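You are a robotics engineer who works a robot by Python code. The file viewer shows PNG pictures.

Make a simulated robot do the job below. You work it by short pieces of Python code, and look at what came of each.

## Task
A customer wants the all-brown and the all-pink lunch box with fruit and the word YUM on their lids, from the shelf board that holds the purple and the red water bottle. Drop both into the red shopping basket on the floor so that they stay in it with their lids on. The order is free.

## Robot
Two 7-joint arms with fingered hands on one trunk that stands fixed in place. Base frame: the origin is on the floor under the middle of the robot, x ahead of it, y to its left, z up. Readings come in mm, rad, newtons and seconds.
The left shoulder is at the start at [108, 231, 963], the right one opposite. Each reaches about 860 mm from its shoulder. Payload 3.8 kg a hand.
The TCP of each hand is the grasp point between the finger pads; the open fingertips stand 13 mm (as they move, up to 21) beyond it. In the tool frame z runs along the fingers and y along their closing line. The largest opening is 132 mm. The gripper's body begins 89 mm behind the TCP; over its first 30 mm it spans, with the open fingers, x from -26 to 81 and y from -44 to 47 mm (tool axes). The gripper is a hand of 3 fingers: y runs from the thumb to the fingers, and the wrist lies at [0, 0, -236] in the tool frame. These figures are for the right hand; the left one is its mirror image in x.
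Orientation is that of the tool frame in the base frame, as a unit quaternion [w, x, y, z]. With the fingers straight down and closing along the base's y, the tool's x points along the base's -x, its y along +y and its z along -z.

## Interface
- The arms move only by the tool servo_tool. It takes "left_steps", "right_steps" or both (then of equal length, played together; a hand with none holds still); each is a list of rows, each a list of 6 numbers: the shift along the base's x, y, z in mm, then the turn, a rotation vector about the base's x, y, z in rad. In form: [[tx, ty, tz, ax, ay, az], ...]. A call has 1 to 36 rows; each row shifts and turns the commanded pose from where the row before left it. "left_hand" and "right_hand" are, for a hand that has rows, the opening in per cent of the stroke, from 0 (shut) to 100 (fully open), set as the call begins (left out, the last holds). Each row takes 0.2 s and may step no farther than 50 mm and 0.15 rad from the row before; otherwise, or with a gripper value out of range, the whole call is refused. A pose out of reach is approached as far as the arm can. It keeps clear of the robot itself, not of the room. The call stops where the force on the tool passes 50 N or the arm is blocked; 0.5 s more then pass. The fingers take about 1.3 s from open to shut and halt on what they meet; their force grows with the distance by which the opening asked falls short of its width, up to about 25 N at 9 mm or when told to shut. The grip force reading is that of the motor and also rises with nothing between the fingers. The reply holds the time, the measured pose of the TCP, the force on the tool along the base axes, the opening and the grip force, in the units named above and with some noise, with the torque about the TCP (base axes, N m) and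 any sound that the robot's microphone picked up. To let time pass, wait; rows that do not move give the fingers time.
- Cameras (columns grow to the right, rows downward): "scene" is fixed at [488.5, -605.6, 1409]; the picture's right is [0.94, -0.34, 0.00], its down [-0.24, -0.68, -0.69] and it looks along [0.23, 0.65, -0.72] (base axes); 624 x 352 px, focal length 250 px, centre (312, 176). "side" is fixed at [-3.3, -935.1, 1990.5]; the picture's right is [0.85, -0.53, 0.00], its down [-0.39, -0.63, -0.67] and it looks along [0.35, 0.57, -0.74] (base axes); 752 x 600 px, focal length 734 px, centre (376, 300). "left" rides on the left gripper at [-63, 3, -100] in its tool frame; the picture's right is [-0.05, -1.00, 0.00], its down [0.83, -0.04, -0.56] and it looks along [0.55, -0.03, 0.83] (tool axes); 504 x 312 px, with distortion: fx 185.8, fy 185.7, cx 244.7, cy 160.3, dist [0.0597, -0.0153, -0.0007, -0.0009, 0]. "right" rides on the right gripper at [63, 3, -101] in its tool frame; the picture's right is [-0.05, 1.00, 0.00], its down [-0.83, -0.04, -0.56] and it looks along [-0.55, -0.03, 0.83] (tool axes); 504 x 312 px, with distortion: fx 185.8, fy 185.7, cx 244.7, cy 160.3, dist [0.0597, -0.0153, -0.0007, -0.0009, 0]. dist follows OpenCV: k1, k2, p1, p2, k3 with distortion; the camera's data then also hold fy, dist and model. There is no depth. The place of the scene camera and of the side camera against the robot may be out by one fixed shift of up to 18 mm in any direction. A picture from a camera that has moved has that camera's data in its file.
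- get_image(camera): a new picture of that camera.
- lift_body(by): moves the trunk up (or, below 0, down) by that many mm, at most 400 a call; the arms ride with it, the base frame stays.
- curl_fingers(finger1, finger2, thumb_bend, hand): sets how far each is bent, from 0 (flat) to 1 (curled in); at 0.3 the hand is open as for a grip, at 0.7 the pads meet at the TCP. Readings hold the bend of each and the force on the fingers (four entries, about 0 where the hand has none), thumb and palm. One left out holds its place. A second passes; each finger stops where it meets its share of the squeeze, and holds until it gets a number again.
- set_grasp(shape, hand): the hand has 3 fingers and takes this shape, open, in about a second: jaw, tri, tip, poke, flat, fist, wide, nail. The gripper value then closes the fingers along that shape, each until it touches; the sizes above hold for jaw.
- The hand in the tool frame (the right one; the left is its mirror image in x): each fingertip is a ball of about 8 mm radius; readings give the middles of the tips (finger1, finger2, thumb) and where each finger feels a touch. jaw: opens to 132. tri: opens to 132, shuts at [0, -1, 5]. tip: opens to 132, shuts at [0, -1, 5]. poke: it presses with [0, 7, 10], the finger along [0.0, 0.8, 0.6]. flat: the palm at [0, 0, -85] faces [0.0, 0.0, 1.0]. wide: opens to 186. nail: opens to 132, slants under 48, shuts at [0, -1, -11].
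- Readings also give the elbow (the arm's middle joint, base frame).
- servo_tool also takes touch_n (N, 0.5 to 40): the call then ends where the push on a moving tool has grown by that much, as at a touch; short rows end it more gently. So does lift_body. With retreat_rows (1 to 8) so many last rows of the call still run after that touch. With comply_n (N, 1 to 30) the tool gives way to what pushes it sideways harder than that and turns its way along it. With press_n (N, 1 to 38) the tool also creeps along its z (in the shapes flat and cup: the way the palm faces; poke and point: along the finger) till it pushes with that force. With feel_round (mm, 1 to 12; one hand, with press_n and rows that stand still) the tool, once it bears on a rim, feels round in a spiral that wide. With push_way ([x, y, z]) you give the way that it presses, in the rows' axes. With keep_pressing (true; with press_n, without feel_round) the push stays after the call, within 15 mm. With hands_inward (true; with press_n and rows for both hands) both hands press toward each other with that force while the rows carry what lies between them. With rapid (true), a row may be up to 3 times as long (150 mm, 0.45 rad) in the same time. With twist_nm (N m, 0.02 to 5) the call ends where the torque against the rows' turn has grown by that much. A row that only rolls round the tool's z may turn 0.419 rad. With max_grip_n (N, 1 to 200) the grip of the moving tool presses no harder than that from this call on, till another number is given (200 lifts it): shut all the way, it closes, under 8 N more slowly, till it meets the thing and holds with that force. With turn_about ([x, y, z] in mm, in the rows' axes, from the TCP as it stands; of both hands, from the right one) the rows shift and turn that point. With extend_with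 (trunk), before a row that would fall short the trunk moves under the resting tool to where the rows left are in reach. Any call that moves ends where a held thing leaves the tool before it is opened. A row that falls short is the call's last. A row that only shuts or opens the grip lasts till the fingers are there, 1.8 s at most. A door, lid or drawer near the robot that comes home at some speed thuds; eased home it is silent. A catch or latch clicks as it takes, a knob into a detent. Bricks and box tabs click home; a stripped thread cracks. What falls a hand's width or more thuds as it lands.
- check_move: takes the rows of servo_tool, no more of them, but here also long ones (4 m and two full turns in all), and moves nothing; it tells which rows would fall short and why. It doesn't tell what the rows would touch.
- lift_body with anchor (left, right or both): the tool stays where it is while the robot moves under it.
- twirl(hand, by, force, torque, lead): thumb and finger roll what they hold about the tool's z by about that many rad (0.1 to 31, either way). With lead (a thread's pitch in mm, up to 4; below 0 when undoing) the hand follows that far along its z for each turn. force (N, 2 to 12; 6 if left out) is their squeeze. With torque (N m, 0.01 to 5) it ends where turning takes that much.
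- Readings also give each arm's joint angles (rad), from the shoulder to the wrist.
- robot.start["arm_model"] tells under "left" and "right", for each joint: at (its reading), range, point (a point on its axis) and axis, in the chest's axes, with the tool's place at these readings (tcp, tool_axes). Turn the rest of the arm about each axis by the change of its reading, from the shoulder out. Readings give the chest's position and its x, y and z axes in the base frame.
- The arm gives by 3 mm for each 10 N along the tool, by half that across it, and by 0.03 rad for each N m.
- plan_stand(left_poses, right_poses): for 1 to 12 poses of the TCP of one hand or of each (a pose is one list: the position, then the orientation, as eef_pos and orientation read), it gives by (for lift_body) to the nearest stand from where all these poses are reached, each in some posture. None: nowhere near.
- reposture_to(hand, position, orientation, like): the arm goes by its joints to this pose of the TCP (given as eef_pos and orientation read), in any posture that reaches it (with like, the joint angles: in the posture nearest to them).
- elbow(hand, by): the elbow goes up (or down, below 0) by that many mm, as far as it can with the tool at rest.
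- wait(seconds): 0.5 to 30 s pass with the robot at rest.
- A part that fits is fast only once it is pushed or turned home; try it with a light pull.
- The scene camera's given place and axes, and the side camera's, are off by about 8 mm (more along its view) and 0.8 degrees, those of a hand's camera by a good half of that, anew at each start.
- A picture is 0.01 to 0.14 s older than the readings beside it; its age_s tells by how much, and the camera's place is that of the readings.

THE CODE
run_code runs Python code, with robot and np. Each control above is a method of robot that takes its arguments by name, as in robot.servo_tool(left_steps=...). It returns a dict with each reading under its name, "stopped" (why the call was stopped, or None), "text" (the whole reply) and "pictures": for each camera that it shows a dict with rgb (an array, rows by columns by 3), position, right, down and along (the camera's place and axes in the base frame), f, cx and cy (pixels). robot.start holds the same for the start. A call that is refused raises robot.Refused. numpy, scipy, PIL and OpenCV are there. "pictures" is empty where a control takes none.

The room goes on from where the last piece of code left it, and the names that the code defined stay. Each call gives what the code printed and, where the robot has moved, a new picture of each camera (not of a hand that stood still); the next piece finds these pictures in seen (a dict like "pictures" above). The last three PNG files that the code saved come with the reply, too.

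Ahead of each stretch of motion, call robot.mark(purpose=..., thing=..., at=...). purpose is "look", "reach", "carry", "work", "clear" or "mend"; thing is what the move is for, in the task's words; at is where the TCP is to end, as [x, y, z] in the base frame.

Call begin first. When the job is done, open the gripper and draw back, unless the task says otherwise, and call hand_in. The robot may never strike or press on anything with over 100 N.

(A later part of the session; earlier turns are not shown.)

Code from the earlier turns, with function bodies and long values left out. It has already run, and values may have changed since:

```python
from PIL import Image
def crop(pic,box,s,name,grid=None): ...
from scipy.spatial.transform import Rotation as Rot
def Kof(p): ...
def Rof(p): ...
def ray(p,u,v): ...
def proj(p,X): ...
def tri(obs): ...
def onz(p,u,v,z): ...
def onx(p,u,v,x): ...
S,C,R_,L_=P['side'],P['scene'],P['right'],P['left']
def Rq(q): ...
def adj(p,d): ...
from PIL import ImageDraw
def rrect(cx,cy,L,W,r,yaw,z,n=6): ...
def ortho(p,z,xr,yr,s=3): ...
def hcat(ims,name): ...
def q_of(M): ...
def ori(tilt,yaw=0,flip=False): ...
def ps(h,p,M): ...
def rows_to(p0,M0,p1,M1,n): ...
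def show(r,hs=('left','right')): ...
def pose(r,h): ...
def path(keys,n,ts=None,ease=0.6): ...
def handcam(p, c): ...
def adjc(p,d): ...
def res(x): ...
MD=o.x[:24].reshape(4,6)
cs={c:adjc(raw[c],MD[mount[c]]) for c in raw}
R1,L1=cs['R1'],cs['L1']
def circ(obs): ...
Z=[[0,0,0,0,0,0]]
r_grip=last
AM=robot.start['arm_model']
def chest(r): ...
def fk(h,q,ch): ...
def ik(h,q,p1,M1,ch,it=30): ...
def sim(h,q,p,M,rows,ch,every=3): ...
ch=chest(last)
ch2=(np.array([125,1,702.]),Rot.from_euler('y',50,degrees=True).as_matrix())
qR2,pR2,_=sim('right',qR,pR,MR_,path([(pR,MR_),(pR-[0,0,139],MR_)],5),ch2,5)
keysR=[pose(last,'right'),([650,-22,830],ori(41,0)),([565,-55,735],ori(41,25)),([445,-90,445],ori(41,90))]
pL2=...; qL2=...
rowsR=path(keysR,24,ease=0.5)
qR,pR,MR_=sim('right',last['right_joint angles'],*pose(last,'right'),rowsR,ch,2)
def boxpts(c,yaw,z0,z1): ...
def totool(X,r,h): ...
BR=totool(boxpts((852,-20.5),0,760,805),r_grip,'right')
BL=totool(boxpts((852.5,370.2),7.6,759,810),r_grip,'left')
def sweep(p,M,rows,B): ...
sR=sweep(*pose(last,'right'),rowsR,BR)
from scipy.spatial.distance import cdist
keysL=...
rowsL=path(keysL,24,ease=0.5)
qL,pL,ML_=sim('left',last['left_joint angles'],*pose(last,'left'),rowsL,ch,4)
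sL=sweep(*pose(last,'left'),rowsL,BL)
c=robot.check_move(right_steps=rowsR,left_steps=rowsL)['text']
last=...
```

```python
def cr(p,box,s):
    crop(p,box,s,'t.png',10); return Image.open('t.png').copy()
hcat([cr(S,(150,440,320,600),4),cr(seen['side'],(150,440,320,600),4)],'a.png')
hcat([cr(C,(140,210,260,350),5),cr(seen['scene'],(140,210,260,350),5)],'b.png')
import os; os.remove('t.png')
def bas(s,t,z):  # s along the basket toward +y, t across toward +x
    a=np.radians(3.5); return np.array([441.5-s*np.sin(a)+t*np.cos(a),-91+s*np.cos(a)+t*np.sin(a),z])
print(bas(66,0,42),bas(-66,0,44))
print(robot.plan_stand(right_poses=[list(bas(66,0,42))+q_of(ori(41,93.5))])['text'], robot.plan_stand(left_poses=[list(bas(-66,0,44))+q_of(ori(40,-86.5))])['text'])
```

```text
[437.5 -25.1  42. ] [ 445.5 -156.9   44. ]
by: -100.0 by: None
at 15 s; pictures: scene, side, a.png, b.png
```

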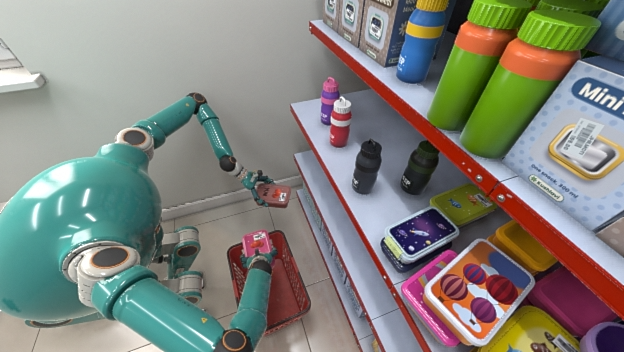

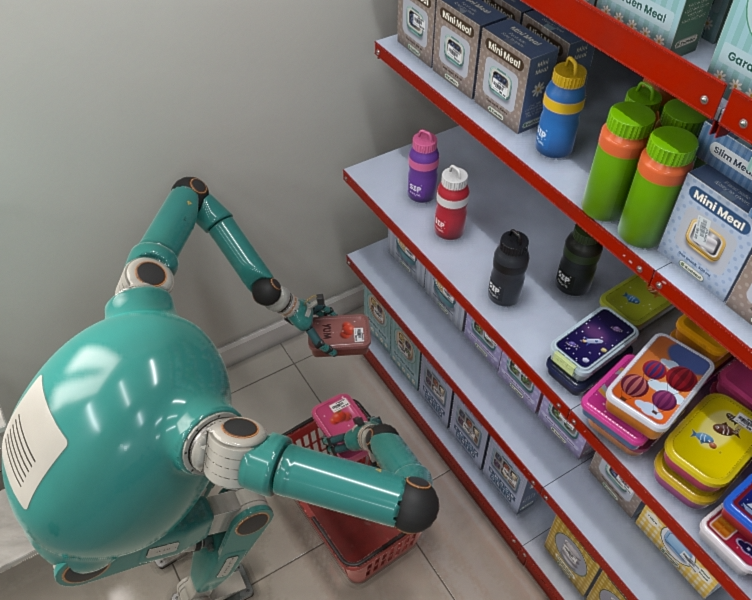

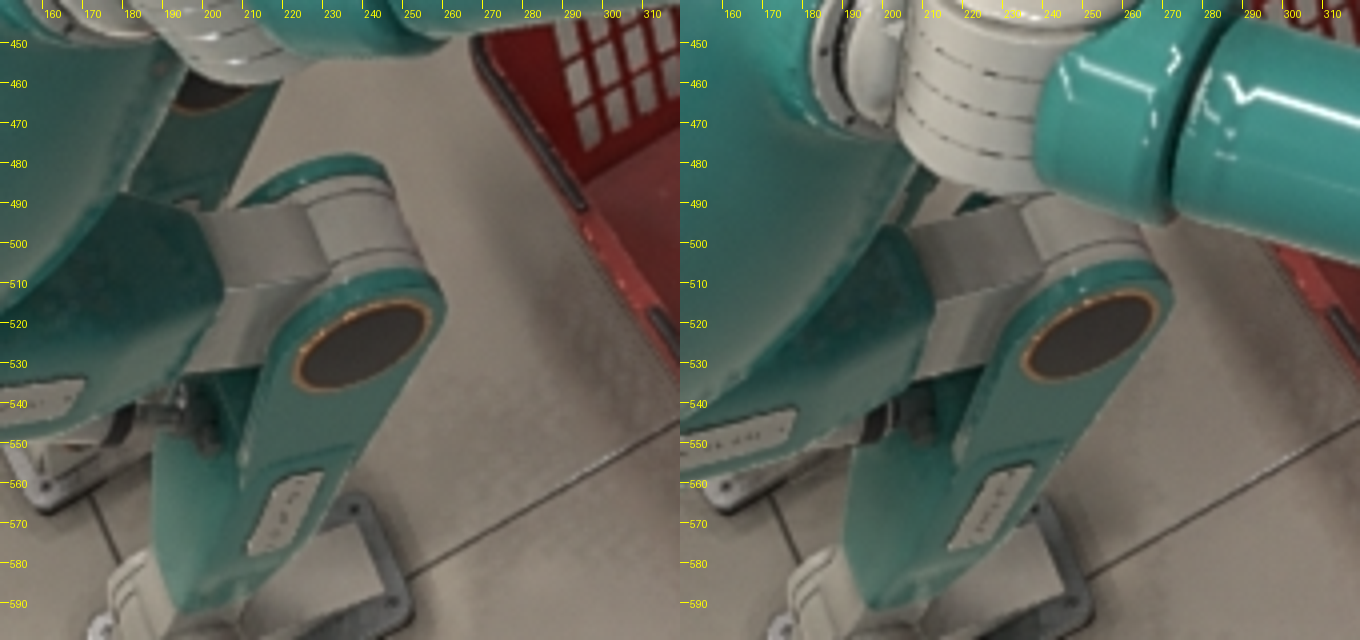

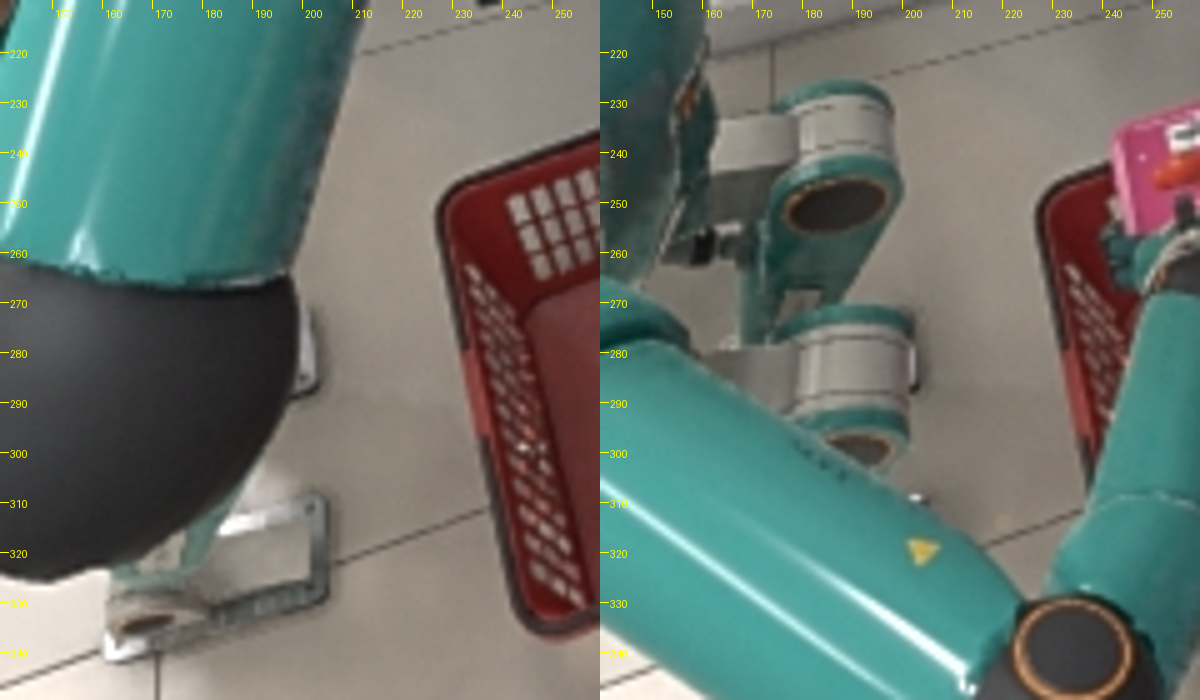

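```python
robot.mark(purpose='carry',thing='the pink and the brown lunch box, to the red shopping basket',at=[443,-89,308])
r=robot.lift_body(by=-138); last=r; show(r)
ch=chest(r)
MRb=ori(41,93.5); PR=bas(66,0,42)
rowsR=path([pose(r,'right'),(bas(58,0,190),MRb),(PR,MRb)],10)
sim('right',r['right_joint angles'],*pose(r,'right'),rowsR,ch,2)
print(robot.check_move(right_steps=rowsR)['text'])
MLb=ori(40,-86.5); PL=bas(-68,0,45)
rowsL=path([pose(r,'left'),([460,-100,300],ori(40,-80)),(PL,MLb)],22)
sim('left',r['left_joint angles'],*pose(r,'left'),rowsL,ch,3)
print(robot.plan_stand(left_poses=[list(PL)+q_of(MLb)])['text'])
```

```text
stopped None t 17.3
left [548.0, 179.2, 337.6] [0.334, 0.218, 0.914, -0.079] F [-0.5, -0.7, -0.8] M [0.0, 0.02, -0.02] open 102.6 gf 19.9 
   q [1.103, 1.353, -0.787, 2.327, -2.731, 0.962, -0.581] elbow [295.2, 512.3, 578.0] ff [10.1, 11.4, 0.0, 0.1, 21.4, 0.0]
right [443.3, -90.6, 306.8] [0.247, -0.662, 0.664, 0.247] F [0.1, -0.4, -0.1] M [-0.01, 0.03, -0.02] open 97.5 gf 20.0 
   q [1.347, 1.349, -1.098, 2.171, 1.374, -0.609, -2.135] elbow [330.3, -505.6, 592.4] ff [11.4, 10.1, 0.0, 0.1, 21.8, 0.0]
chest [130.6, 0.3, 708.7] [[0.675, 0.0, -0.7378], [0.0, 1.0, 0.0], [0.7378, 0.0, 0.675]] [-1.0, 480.0]
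r 1 [441. -67. 273.] err0 [1.34, 1.23, -1.14, 2.08, 1.29, -0.61, -2.12] elb [ 338. -480.  557.] wr [ 444. -222.  451.]
r 3 [438. -38. 215.] err0 [1.32, 1.06, -1.2, 1.91, 1.25, -0.58, -2.21] elb [ 343. -447.  514.] wr [ 446. -193.  393.]
r 5 [438. -29. 147.] err0 [1.3, 0.93, -1.26, 1.66, 1.35, -0.49, -2.42] elb [ 341. -416.  481.] wr [ 447. -184.  325.]
r 7 [438. -26.  83.] err0 [1.27, 0.79, -1.27, 1.39, 1.56, -0.44, -2.73] elb [ 331. -382.  450.] wr [ 447. -181.  261.]
r 9 [437. -25.  42.] err0 [1.21, 0.67, -1.2, 1.18, 1.7, -0.47, -3.0] elb [ 315. -354.  425.] wr [ 447. -180.  220.]
every row is in reach
right fingertips at the last pose, as now bent (base frame): [[385.0, -34.0, 31.0], [379.0, -16.0, 47.0], [498.0, -19.0, 39.0]]
l 2 [529. 119. 337.] err0 [1.19, 1.22, -0.87, 2.35, -2.73, 1.04, -0.69] elb [314. 490. 547.] wr [404. 207. 517.]
l 5 [501.  34. 331.] err0 [1.32, 1.03, -1.0, 2.31, -2.71, 1.08, -0.85] elb [347. 442. 511.] wr [400. 147. 512.]
l 8 [475. -50. 318.] err0 [1.46, 0.86, -1.14, 2.18, -2.6, 1.02, -1.06] elb [382. 385. 495.] wr [409.  87. 499.]
l 11 [ 459. -104.  297.] err0 [1.59, 0.75, -1.26, 1.99, -2.4, 0.87, -1.34] elb [412. 344. 502.] wr [433.  46. 478.]
l 14 [ 451. -135.  234.] err0 [1.55, 0.62, -1.33, 1.77, -2.43, 0.74, -1.43] elb [402. 308. 475.] wr [432.  16. 415.]
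l 17 [ 447. -153.  140.] err0 [1.52, 0.46, -1.44, 1.4, -2.37, 0.5, -1.6] elb [384. 264. 449.] wr [433.  -2. 321.]
l 20 [ 446. -159.   62.] err0 [1.57, 0.29, -1.7, 0.98, -1.94, 0.19, -1.9] elb [380. 206. 446.] wr [436.  -7. 243.]
l 21 [ 446. -159.   45.] err0 [1.58, 0.23, -1.78, 0.86, -1.49, 0.13, -2.29] elb [375. 187. 445.] wr [436.  -7. 226.]
by: 0.0
at 17 s; pictures: scene, right, left, side
```

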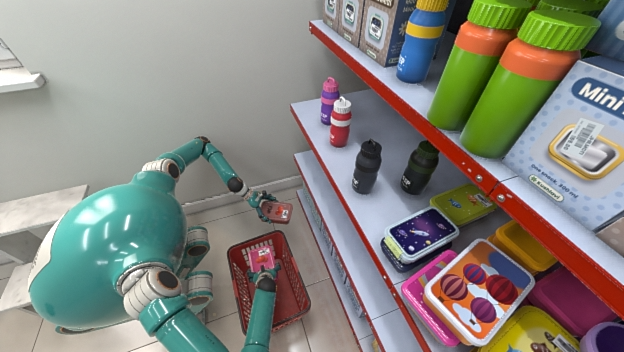

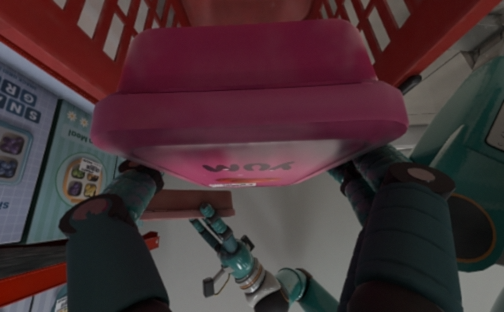

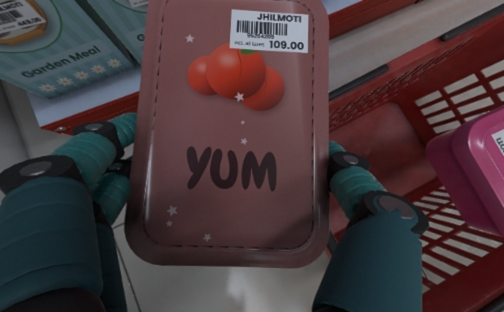

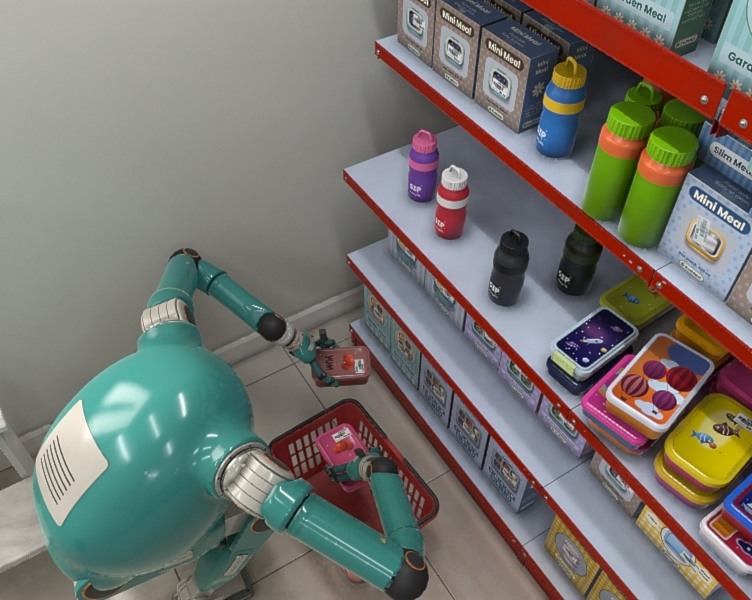

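```python
R2=adjc(seen['right'],MD[2]); L2=adjc(seen['left'],MD[3]); S2=adjc(seen['side'],MD[0]); C2=adjc(seen['scene'],MD[1])
def overlay(p,box,s,curves,gain=1.):
    a=np.clip(p['rgb'].astype(float)*gain,0,255).astype('u1')
    im=Image.fromarray(a).crop(box); im=im.resize((int(im.width*s),int(im.height*s)),Image.BICUBIC); d=ImageDraw.Draw(im)
    for X,col in curves:
        X=np.concatenate([np.linspace(X[i],X[i+1],6) for i in range(len(X)-1)])
        X=X[((X-p['position'])@p['along'])/np.linalg.norm(X-p['position'],axis=1)>0.5]
        if len(X)==0: continue
        for u,v in (proj(p,X)-box[:2]+.5)*s: d.ellipse([u-1,v-1,u+1,v+1],fill=col)
    return im
floor=rrect(441.5,-91,340,217,25,np.radians(93.5),5); rim=rrect(441.5,-91,418,287,45,np.radians(93.5),234)
overlay(R2,(100,0,420,110),4,[(floor,'cyan'),(rim,'yellow')],1.8).save('a.png')
overlay(L2,(290,20,504,312),3.5,[(floor,'cyan'),(rim,'yellow')],1.8).save('b.png')
overlay(cs['R'],(195,0,340,110),7,[(floor,'cyan'),(rim,'yellow')],1.3).save('c.png')
def sb(X):
    a=np.radians(3.5); d=np.array(X)-[441.5,-91,0]; return np.array([-d[0]*np.sin(a)+d[1]*np.cos(a),d[0]*np.cos(a)+d[1]*np.sin(a),d[2]])
print(sb(onz(R2,245,22,5)),sb(onz(cs['R'],297.5,45,5)),sb(onz(cs['R'],226.5,50,5)),sb(onz(cs['C'],261,264,5)),sb(onz(cs['S'],320,470.5,5)),sb(onz(cs['L'],344,65,5)))
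```

```text
[154.3   7.3   5. ] [172.1  11.9   5. ] [-172.1   -8.2    5. ] [173.4  -9.2   5. ] [171.7  -1.6   5. ] [-171.3    2.6    5. ]
at 17 s; pictures: a.png, b.png, c.png
```

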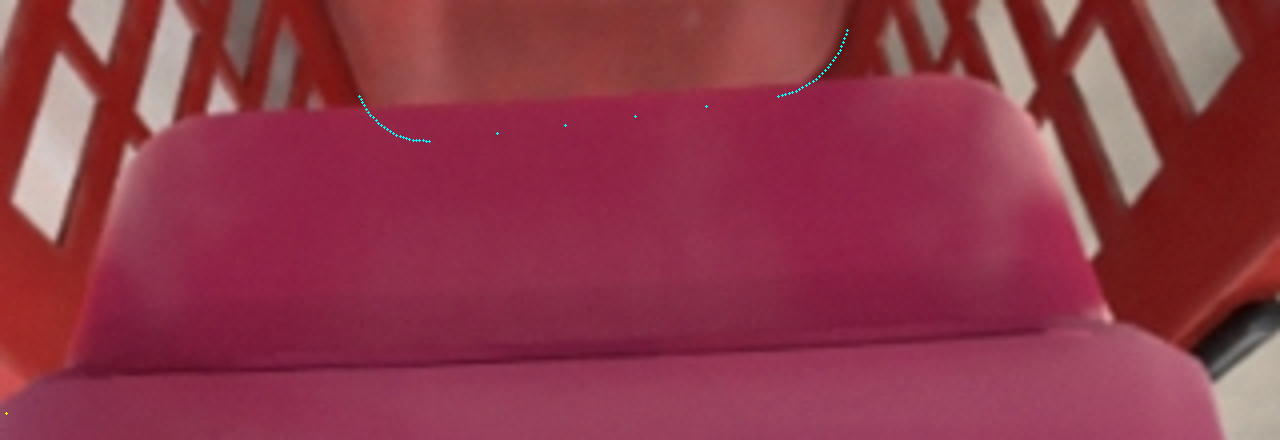

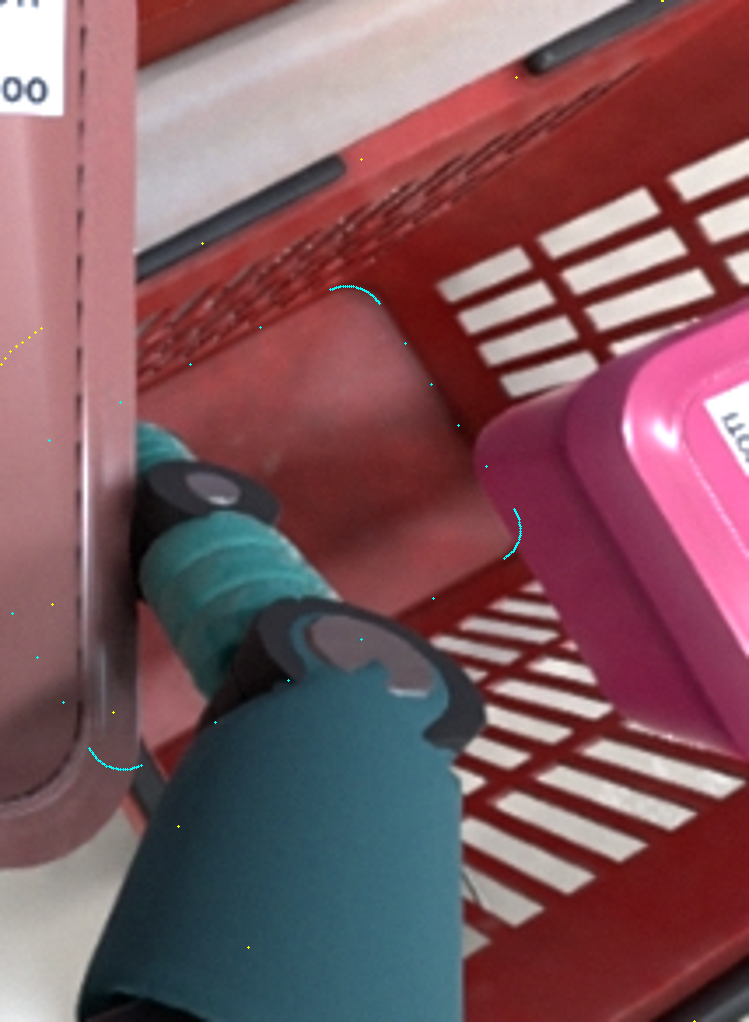

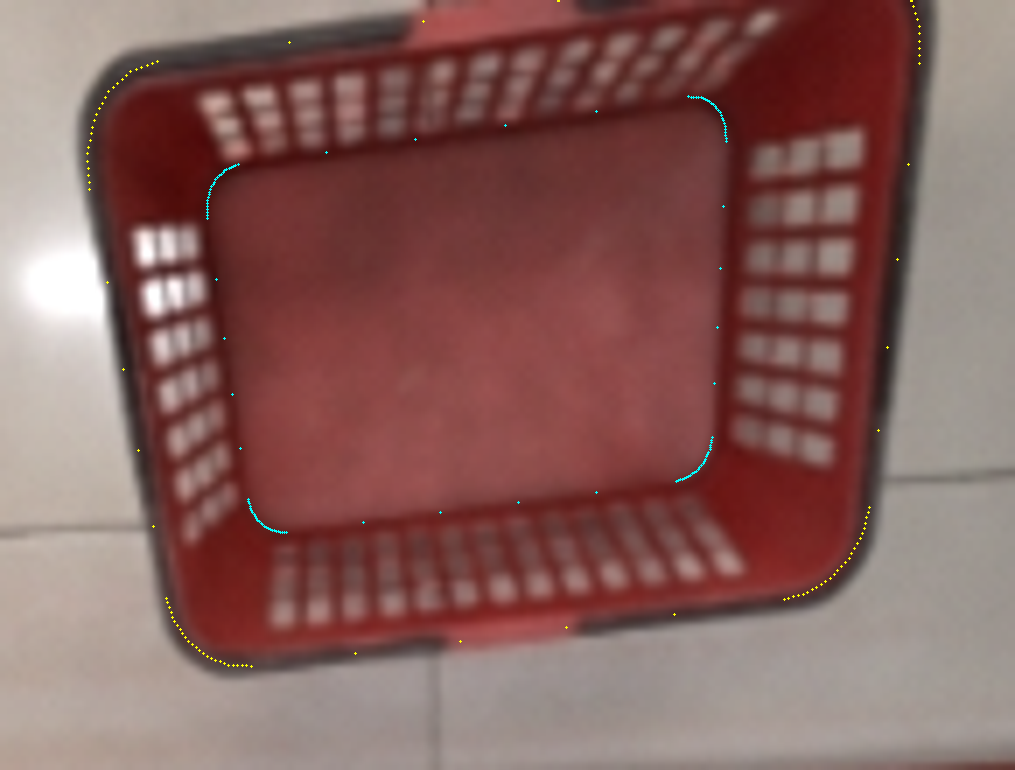

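```python
MRb=ori(43,93.5); PR=bas(68,0,46)
rowsR=path([pose(last,'right'),(bas(58,0,185),MRb),(PR,MRb)],12,ease=0.8)
c=robot.check_move(right_steps=rowsR)['text']; print(c)
if c.startswith('every row'):
    robot.mark(purpose='carry',thing='the pink lunch box, into the red shopping basket',at=[float(v) for v in PR])
    r=robot.servo_tool(right_steps=rowsR); last=r; show(r); print(sb(r['right_eef_pos']))
```

```text
every row is in reach
right fingertips at the last pose, as now bent (base frame): [[385.0, -31.0, 35.0], [379.0, -14.0, 51.0], [498.0, -16.0, 43.0]]
stopped None t 22.6
left [547.0, 178.7, 337.6] [0.334, 0.218, 0.914, -0.08] F [-0.2, 0.2, -0.4] M [-0.01, 0.05, -0.03] open 102.4 gf 19.8 
   q [1.103, 1.351, -0.791, 2.323, -2.735, 0.96, -0.581] elbow [293.4, 514.2, 581.7] ff [10.4, 11.2, 0.1, 0.1, 21.5, 0.0]
right [438.5, -22.4, 46.3] [-0.251, 0.677, -0.638, -0.268] F [-1.0, -0.2, -0.2] M [-0.06, 0.03, 0.03] open 97.4 gf 20.1 
   q [1.616, 0.658, -1.997, 1.161, 0.394, 0.241, -1.119] elbow [402.9, -318.4, 481.9] ff [11.3, 10.1, 0.0, 0.0, 21.8, 0.0]
chest [131.4, 0.5, 711.7] [[0.6745, 0.0, -0.7382], [0.0, 1.0, 0.0], [0.7382, 0.0, 0.6745]] [-1.0, 480.0]
[68.7  1.2 46.3]
at 23 s; pictures: scene, right, side
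```

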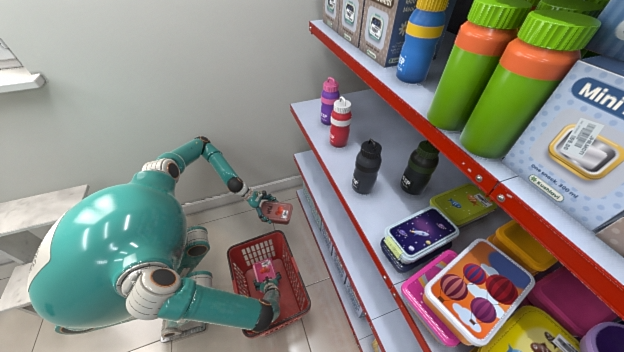

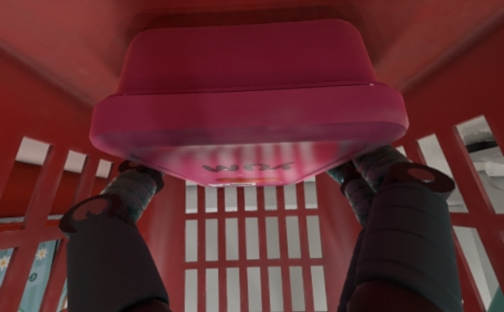

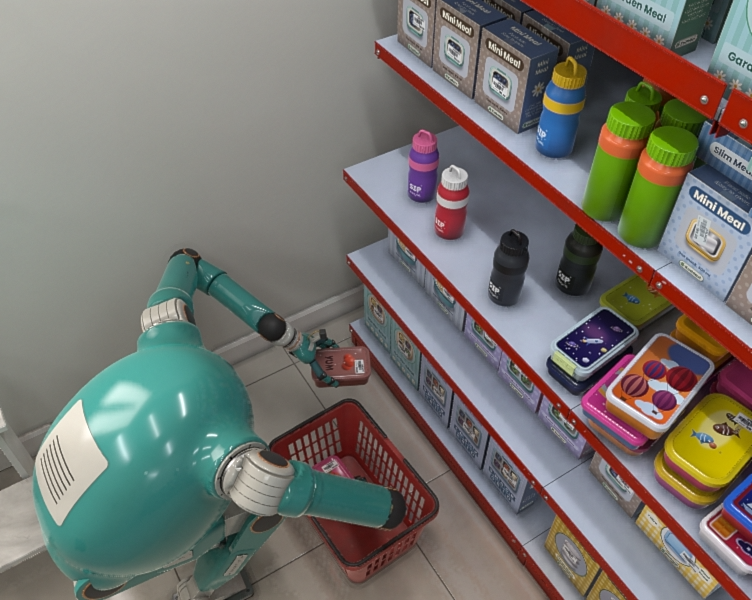

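```python
robot.mark(purpose='clear',thing='the pink lunch box',at=[float(v) for v in last['right_eef_pos']])
r=robot.servo_tool(right_steps=Z,right_hand=100); last=r; print(r['text'])
```

```text
time: 24.0
left_eef_pos: [547.1, 178.7, 337.7]
left_orientation: [0.334, 0.218, 0.914, -0.08]
left_contact_force: [1.0, 0.0, -0.7]
left_mean force: [-0.17, 0.29, -1.04]
left_moment: [0.02, -0.02, -0.02]
left_opening: 102.4
left_grasp_force: 20.3
left_shape: jaw
left_bend: [0.38, 0.41, 0.39]
left_finger forces: [10.2, 11.2, 0.0, 0.0, 21.4, 0.1]
left_fingertips: [[-11.9, 60.1, 5.9], [11.1, 56.4, 6.6], [0.1, -60.7, 4.0]]
left_touch: [[-11.8, 54.8, 5.6], [10.3, 52.7, -3.2], [-1.6, -55.1, -2.2]]
left_joint angles: [1.103, 1.351, -0.791, 2.323, -2.735, 0.96, -0.581]
left_elbow: [293.4, 514.2, 581.7]
right_eef_pos: [438.5, -22.4, 46.2]
right_orientation: [-0.252, 0.677, -0.638, -0.267]
right_contact_force: [-0.2, -1.4, -0.3]
right_mean force: [0.31, -0.13, -0.63]
right_moment: [-0.02, 0.01, -0.01]
right_opening: 132.0
right_grasp_force: 0.0
right_shape: jaw
right_bend: [0.3, 0.29, 0.3]
right_finger forces: [0.0, 0.0, 0.1, 0.0, 0.1, 0.0]
right_fingertips: [[11.4, 74.1, 4.6], [-12.0, 75.2, 4.8], [0.2, -74.8, 4.6]]
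right_joint angles: [1.614, 0.658, -1.995, 1.161, 0.394, 0.241, -1.121]
right_elbow: [401.9, -319.3, 486.2]
right joints allow a turn about the tool's z of: [4.712, -2.967]
trunk travel left (down, up): [-1.0, 480.0]
chest position: [131.4, 0.5, 711.7]
chest axes: [[0.6746, 0.0, -0.7382], [0.0, 1.0, 0.0], [0.7382, 0.0, 0.6746]]
at 24 s; pictures: scene, right, side
```

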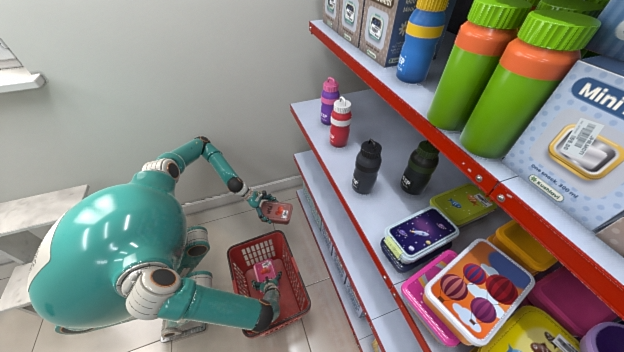

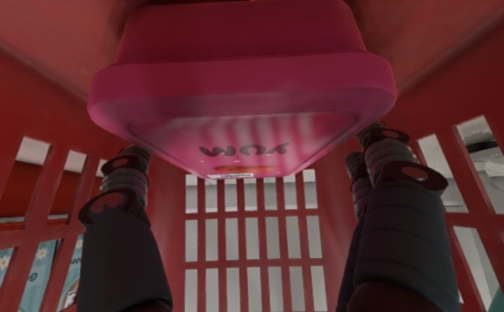

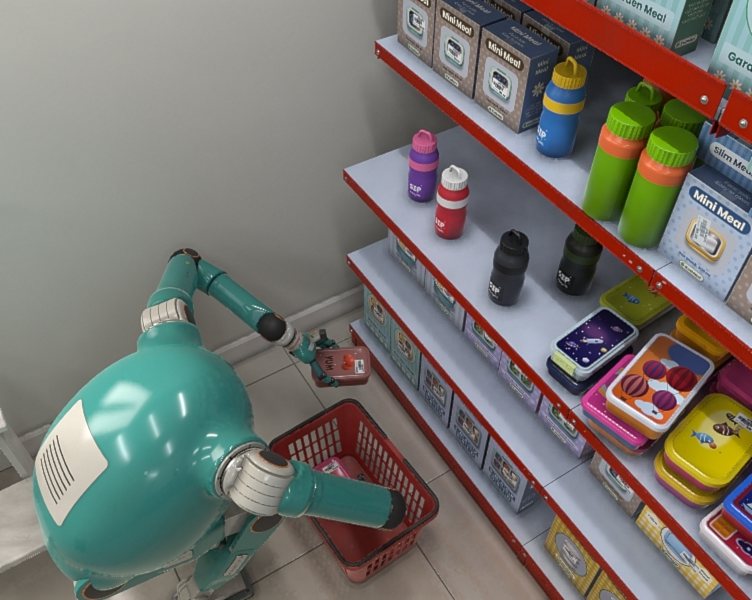

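```python
MRs=ori(38,75); MLb=ori(41,-86.5)
rR=path([pose(last,'right'),(bas(45,0,140),MRb),(bas(-5,0,290),MRb),([450,-250,350],ori(40,85)),([455,-385,365],MRs)],19,ease=0.6)
rL=path([pose(last,'left'),([485,0,335],ori(40,-62)),([452,-115,305],ori(41,-84)),(bas(-64,0,165),MLb)],17,ease=0.6)
rowsR=rR+Z*8; rowsL=Z*10+rL
HR=np.array([[x,y,z] for x in(-25,25) for y in(-84,0,84) for z in(13,-45,-90)]+[[85,0,-89],[85,0,-120],[-60,20,-120],[0,0,-236]],float)
sR=sweep(*pose(last,'right'),rowsR,HR); sL=sweep(*pose(last,'left'),rowsL,BL)
print('gaps',[int(cdist(a,b).min()) for a,b in zip(sR,sL)])
rimd=np.concatenate([np.linspace(rim[i],rim[i+1],20) for i in range(len(rim)-1)])
print('rim R',[int(cdist(a,rimd).min()) for a in sR]); print('rim L',[int(cdist(a,rimd).min()) for a in sL])
ch=chest(last)
sim('right',last['right_joint angles'],*pose(last,'right'),rR,ch,4); sim('left',last['left_joint angles'],*pose(last,'left'),rL,ch,4)
print(robot.check_move(right_steps=rowsR,left_steps=rowsL)['text'])
print(robot.check_move(right_steps=rowsR+Z*6,left_steps=rowsL+path([(bas(-64,0,165),MLb),(bas(-66,0,46),MLb)],6))['text'])
```

```text
gaps [231, 222, 212, 200, 188, 171, 160, 160, 172, 199, 218, 235, 248, 253, 256, 247, 233, 216, 188, 151, 130, 125, 131, 147, 167, 184, 198]
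rim R [108, 93, 76, 63, 60, 60, 59, 60, 67, 77, 88, 97, 96, 93, 98, 103, 111, 119, 126, 126, 126, 126, 126, 126, 126, 126, 126]
rim L [70, 70, 70, 70, 70, 70, 70, 70, 70, 70, 67, 66, 65, 65, 67, 64, 63, 64, 67, 74, 81, 66, 52, 48, 41, 52, 65]
r 3 [439. -43. 129.] err0 [1.75, 0.89, -2.0, 1.56, 0.4, 0.09, -1.13] elb [ 425. -374.  546.] wr [ 449. -204.  301.]
r 7 [441. -82. 267.] err0 [2.13, 1.2, -2.22, 2.02, 0.44, 0.03, -1.07] elb [ 434. -429.  673.] wr [ 451. -243.  440.]
r 11 [ 448. -199.  339.] err0 [2.51, 1.6, -2.55, 2.15, -0.38, 0.24, -0.31] elb [ 347. -505.  758.] wr [ 441. -354.  517.]
r 15 [ 453. -327.  362.] err0 [2.61, 2.04, -2.52, 2.01, -0.75, 0.62, -0.09] elb [ 219. -551.  748.] wr [ 425. -473.  546.]
r 18 [ 455. -385.  365.] err0 [2.62, 2.14, -2.49, 1.89, -0.74, 0.75, -0.13] elb [ 188. -554.  741.] wr [ 417. -526.  551.]
l 3 [520. 105. 337.] err0 [1.22, 1.23, -0.91, 2.34, -2.69, 0.97, -0.78] elb [319. 490. 553.] wr [406. 206. 518.]
l 7 [480. -15. 334.] err0 [1.45, 0.98, -1.1, 2.24, -2.53, 0.97, -1.09] elb [377. 419. 521.] wr [415. 122. 515.]
l 11 [ 450. -127.  290.] err0 [1.6, 0.69, -1.29, 1.92, -2.36, 0.82, -1.42] elb [416. 324. 499.] wr [435.  27. 468.]
l 15 [ 445. -154.  184.] err0 [1.54, 0.52, -1.4, 1.55, -2.36, 0.58, -1.59] elb [394. 279. 462.] wr [435.   0. 362.]
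l 16 [ 445. -155.  165.] err0 [1.53, 0.5, -1.42, 1.47, -2.34, 0.53, -1.62] elb [391. 273. 458.] wr [436.  -0. 343.]
every row is in reach
left fingertips at the last pose, as now bent (base frame): [[507.0, -165.0, 168.0], [502.0, -147.0, 152.0], [386.0, -161.0, 161.0]]
right fingertips at the last pose, as now bent (base frame): [[382.0, -373.0, 354.0], [386.0, -354.0, 369.0], [528.0, -403.0, 362.0]]
every row is in reach
left fingertips at the last pose, as now bent (base frame): [[507.0, -167.0, 49.0], [502.0, -149.0, 33.0], [386.0, -163.0, 42.0]]
right fingertips at the last pose, as now bent (base frame): [[382.0, -373.0, 354.0], [386.0, -354.0, 369.0], [528.0, -403.0, 362.0]]
at 24 s; pictures: scene, side
```

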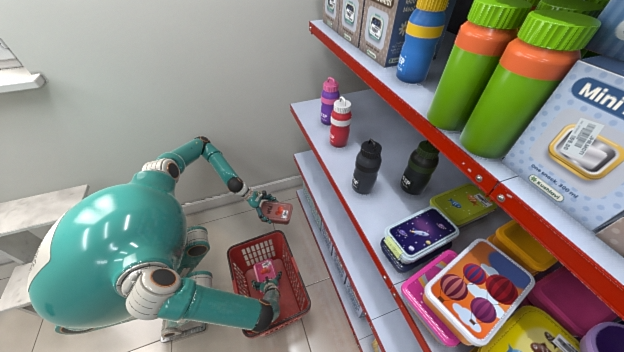

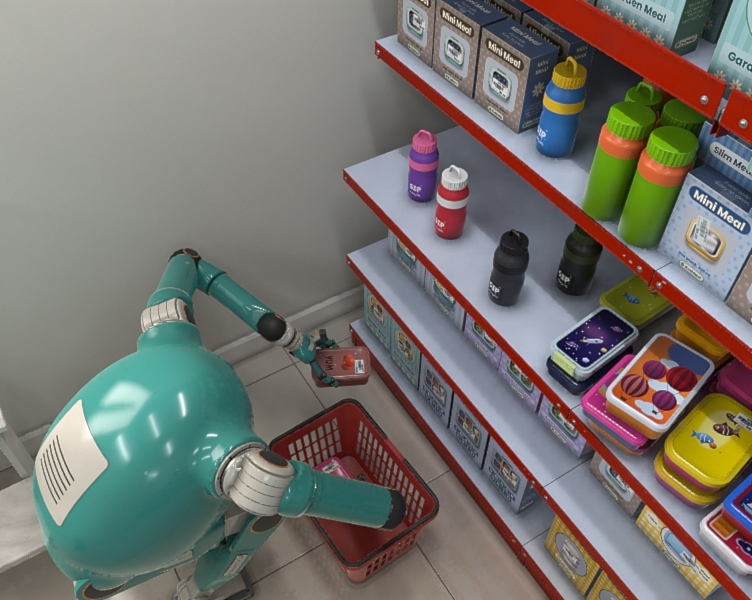

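```python
R3=adjc(seen['right'],MD[2])
robot.mark(purpose='carry',thing='the brown lunch box, into the red shopping basket (the right hand draws back)',at=[float(v) for v in bas(-64,0,165)])
r=robot.servo_tool(right_steps=rowsR,left_steps=rowsL); last=r; show(r); print(sb(r['left_eef_pos']))
```

```text
stopped None t 30.2
left [443.8, -155.5, 164.9] [0.252, 0.644, 0.682, -0.239] F [0.2, 0.9, -0.3] M [0.01, 0.0, -0.01] open 102.3 gf 19.7 
   q [1.525, 0.494, -1.408, 1.48, -2.328, 0.553, -1.642] elbow [389.8, 273.4, 456.5] ff [10.3, 11.3, 0.1, 0.0, 21.5, 0.0]
right [454.9, -384.0, 365.0] [0.258, -0.575, 0.75, 0.201] F [-0.5, 0.3, 0.4] M [0.03, -0.01, 0.04] open 131.7 gf 0.1 
   q [2.238, 2.077, -2.185, 1.904, -0.564, 0.691, -0.251] elbow [206.1, -551.3, 762.0] ff [0.1, 0.0, 0.0, 0.1, 0.1, 0.0]
chest [131.4, 0.5, 711.7] [[0.6746, 0.0, -0.7382], [0.0, 1.0, 0.0], [0.7382, 0.0, 0.6746]] [-1.0, 480.0]
[-64.5  -1.6 164.9]
at 30 s; pictures: scene, right, left, side
```

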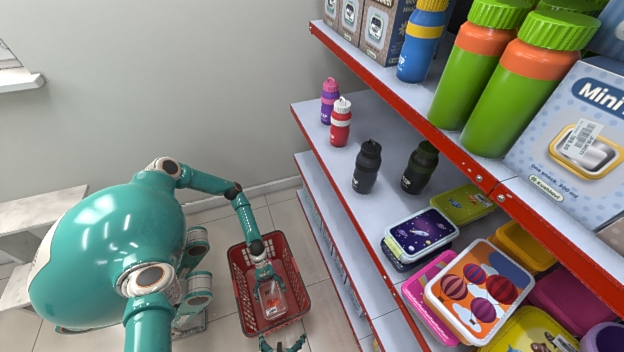

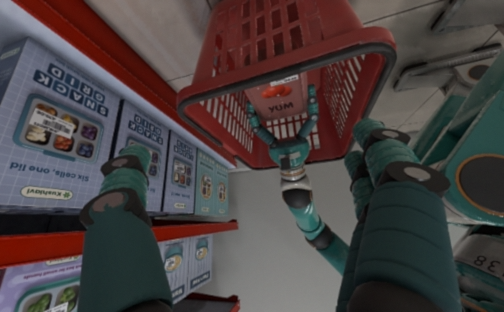

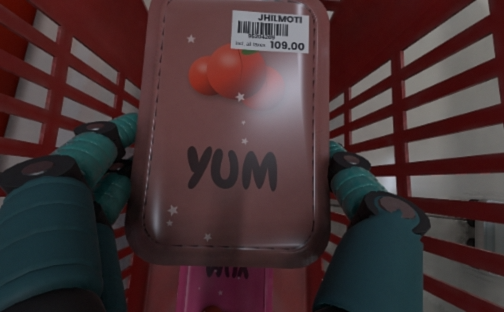

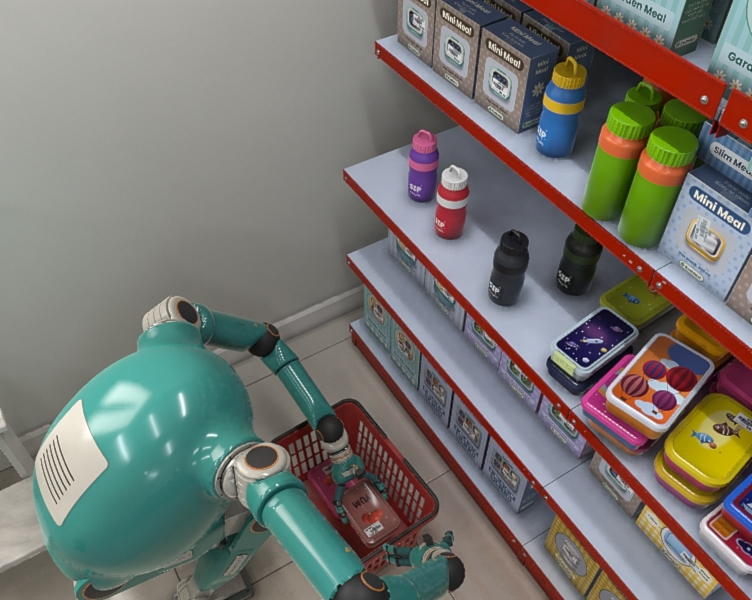

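```python
L3=adjc(seen['left'],MD[3])
overlay(L3,(150,230,330,312),6,[],2.2).save('a.png')
print('letter tops now',sb(onz(L3,228,278,48)),'on shelf',onz(R1,245,118.5,804),'near end on shelf',onz(R1,245,72,796))
print('pink near end after release',[sb(onz(R3,243,v,z)) for v,z in ((58,29),(90,41))],R3['position'])
p,M=pose(last,'left'); B=p+BL@M.T; Bs=np.array([sb(x) for x in B]); print(Bs.min(0),Bs.max(0))
```

```text
letter tops now [62.5  4.3 48. ] on shelf [826.4 -21.  804. ] near end on shelf [769.  -18.6 796. ]
pink near end after release [array([ 2.1, -0.1, 29. ]), array([ 1.7,  0.3, 41. ])] [ 443.9 -142.7   76.6]
[-172.3  -58.2  126.7] [ -2.6  55.3 179.3]
at 30 s; pictures: a.png
```

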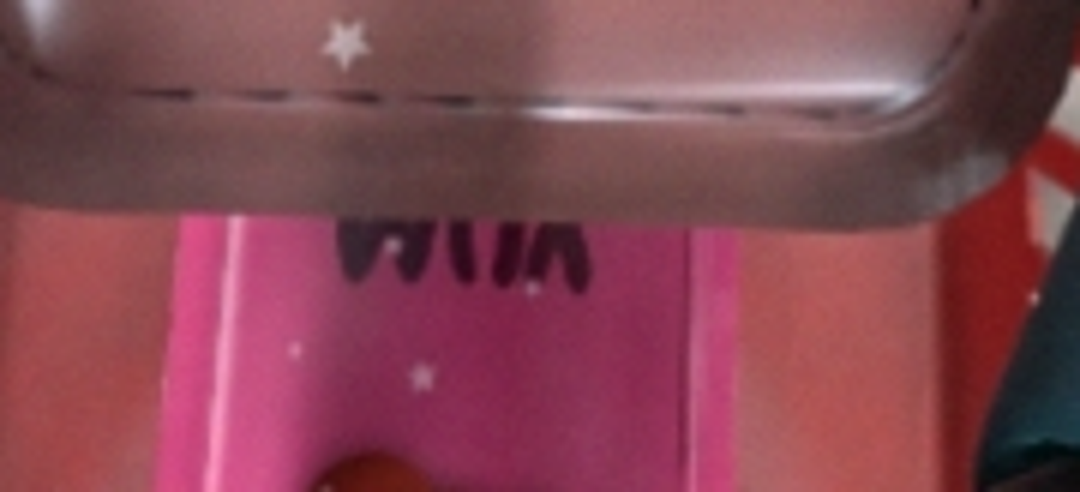

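```python
PL=bas(-66,0,47)
rowsL=path([pose(last,'left'),(PL,MLb)],8,ease=1.0)
c=robot.check_move(left_steps=rowsL)['text']; print(c)
if c.startswith('every row'):
    robot.mark(purpose='carry',thing='the brown lunch box, into the red shopping basket',at=[float(v) for v in PL])
    r=robot.servo_tool(left_steps=rowsL); last=r; show(r,['left']); print(sb(r['left_eef_pos']))
```

```text
every row is in reach
left fingertips at the last pose, as now bent (base frame): [[509.0, -166.0, 50.0], [504.0, -148.0, 34.0], [388.0, -163.0, 43.0]]
stopped None t 32.1
left [447.2, -155.4, 47.0] [0.256, 0.641, 0.683, -0.241] F [-0.2, 0.0, -1.4] M [-0.03, 0.0, 0.01] open 102.3 gf 20.5 
   q [1.51, 0.246, -1.62, 0.853, -1.525, 0.194, -2.424] elbow [363.7, 199.9, 432.9] ff [10.3, 11.2, 0.1, 0.0, 21.2, 0.0]
chest [131.4, 0.5, 711.7] [[0.6746, 0.0, -0.7382], [0.0, 1.0, 0.0], [0.7382, 0.0, 0.6746]] [-1.0, 480.0]
[-64.6   1.8  47. ]
at 32 s; pictures: scene, left, side
```

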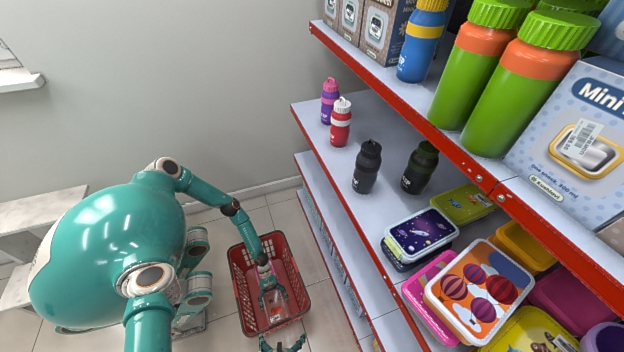

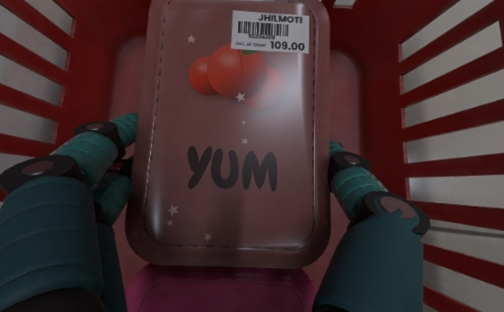

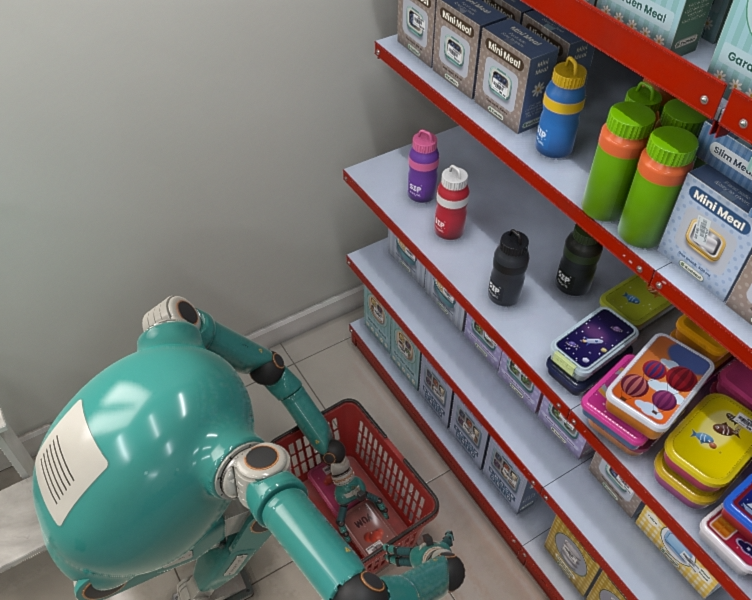

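```python
robot.mark(purpose='clear',thing='the brown lunch box',at=[float(v) for v in last['left_eef_pos']])
r=robot.servo_tool(left_steps=Z,left_hand=100); last=r; show(r,['left']); print([l for l in r['text'].split('\n') if 'sound' in l or 'hear' in l])
rowsL=path([pose(last,'left'),(bas(-45,0,150),MLb),(bas(0,0,330),MLb)],10,ease=0.8)
print(robot.check_move(left_steps=rowsL)['text'])
sim('left',last['left_joint angles'],*pose(last,'left'),rowsL,chest(last),3)
```

```text
stopped None t 33.3
left [447.1, -155.5, 47.1] [0.256, 0.641, 0.683, -0.241] F [0.1, 0.4, 0.0] M [0.0, 0.02, 0.02] open 131.8 gf 0.0 
   q [1.51, 0.246, -1.618, 0.853, -1.527, 0.194, -2.423] elbow [363.7, 199.9, 432.9] ff [0.0, 0.1, 0.1, 0.1, 0.0, 0.1]
chest [131.4, 0.5, 711.7] [[0.6746, 0.0, -0.7382], [0.0, 1.0, 0.0], [0.7382, 0.0, 0.6746]] [-1.0, 480.0]
[]
every row is in reach
left fingertips at the last pose, as now bent (base frame): [[517.0, -101.0, 333.0], [516.0, -83.0, 317.0], [368.0, -100.0, 326.0]]
l 2 [ 445. -143.  114.] err0 [1.52, 0.45, -1.52, 1.29, -2.25, 0.36, -1.72] elb [385. 260. 451.] wr [436.  12. 292.]
l 5 [ 443. -118.  228.] err0 [1.56, 0.68, -1.38, 1.78, -2.37, 0.66, -1.52] elb [403. 324. 485.] wr [433.  37. 407.]
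l 8 [442. -94. 318.] err0 [1.64, 0.82, -1.3, 2.06, -2.29, 0.82, -1.43] elb [422. 358. 526.] wr [432.  60. 497.]
l 9 [441. -91. 330.] err0 [1.66, 0.84, -1.29, 2.09, -2.28, 0.84, -1.42] elb [424. 362. 532.] wr [432.  64. 508.]
at 33 s; pictures: scene, left, side
```

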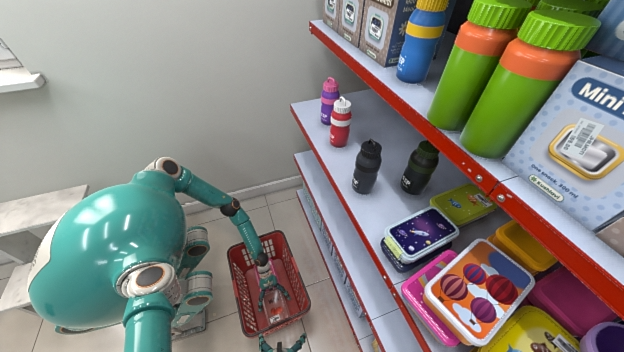

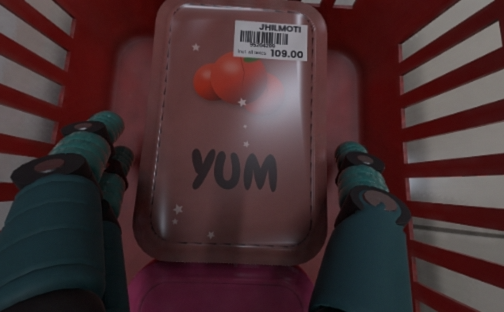

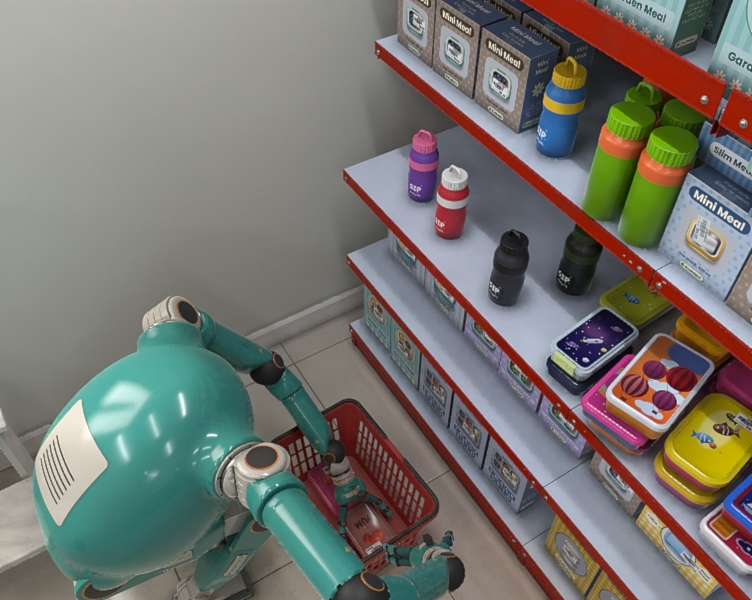

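```python
robot.mark(purpose='clear',thing='the brown lunch box and the red shopping basket',at=[float(v) for v in bas(0,0,330)])
r=robot.servo_tool(left_steps=rowsL); last=r; show(r)
sn=robot.get_image(camera='side')['pictures']['side']; ln=robot.get_image(camera='left')['pictures']['left']
hcat([cr(S,(335,110,755,420),1.7),cr(sn,(335,110,755,420),1.7)],'a.png')
hcat([cr(S,(250,390,460,600),3.2),cr(sn,(250,390,460,600),3.2)],'b.png'); os.remove('t.png')
overlay(adjc(ln,MD[3]),(130,20,370,290),3.5,[(floor,'cyan')],1.7).save('c.png')
```

```text
stopped None t 35.8
left [442.6, -92.2, 328.0] [0.255, 0.641, 0.682, -0.241] F [-0.4, 1.2, -0.6] M [-0.01, 0.0, 0.03] open 131.8 gf 0.0 
   q [1.642, 0.833, -1.267, 2.082, -2.271, 0.846, -1.433] elbow [421.1, 363.7, 527.6] ff [0.0, 0.1, 0.0, 0.0, 0.1, 0.0]
right [454.9, -384.0, 365.0] [0.258, -0.575, 0.75, 0.201] F [1.1, 0.2, 0.0] M [-0.02, -0.01, 0.03] open 131.7 gf 0.0 
   q [2.238, 2.075, -2.187, 1.904, -0.56, 0.689, -0.257] elbow [204.8, -549.6, 763.6] ff [0.0, 0.0, 0.1, 0.1, 0.1, 0.0]
chest [131.1, 0.2, 711.0] [[0.6743, 0.0, -0.7385], [0.0, 1.0, 0.0], [0.7385, 0.0, 0.6743]] [-1.0, 480.0]
at 36 s; pictures: scene, left, side, a.png, b.png, c.png
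```

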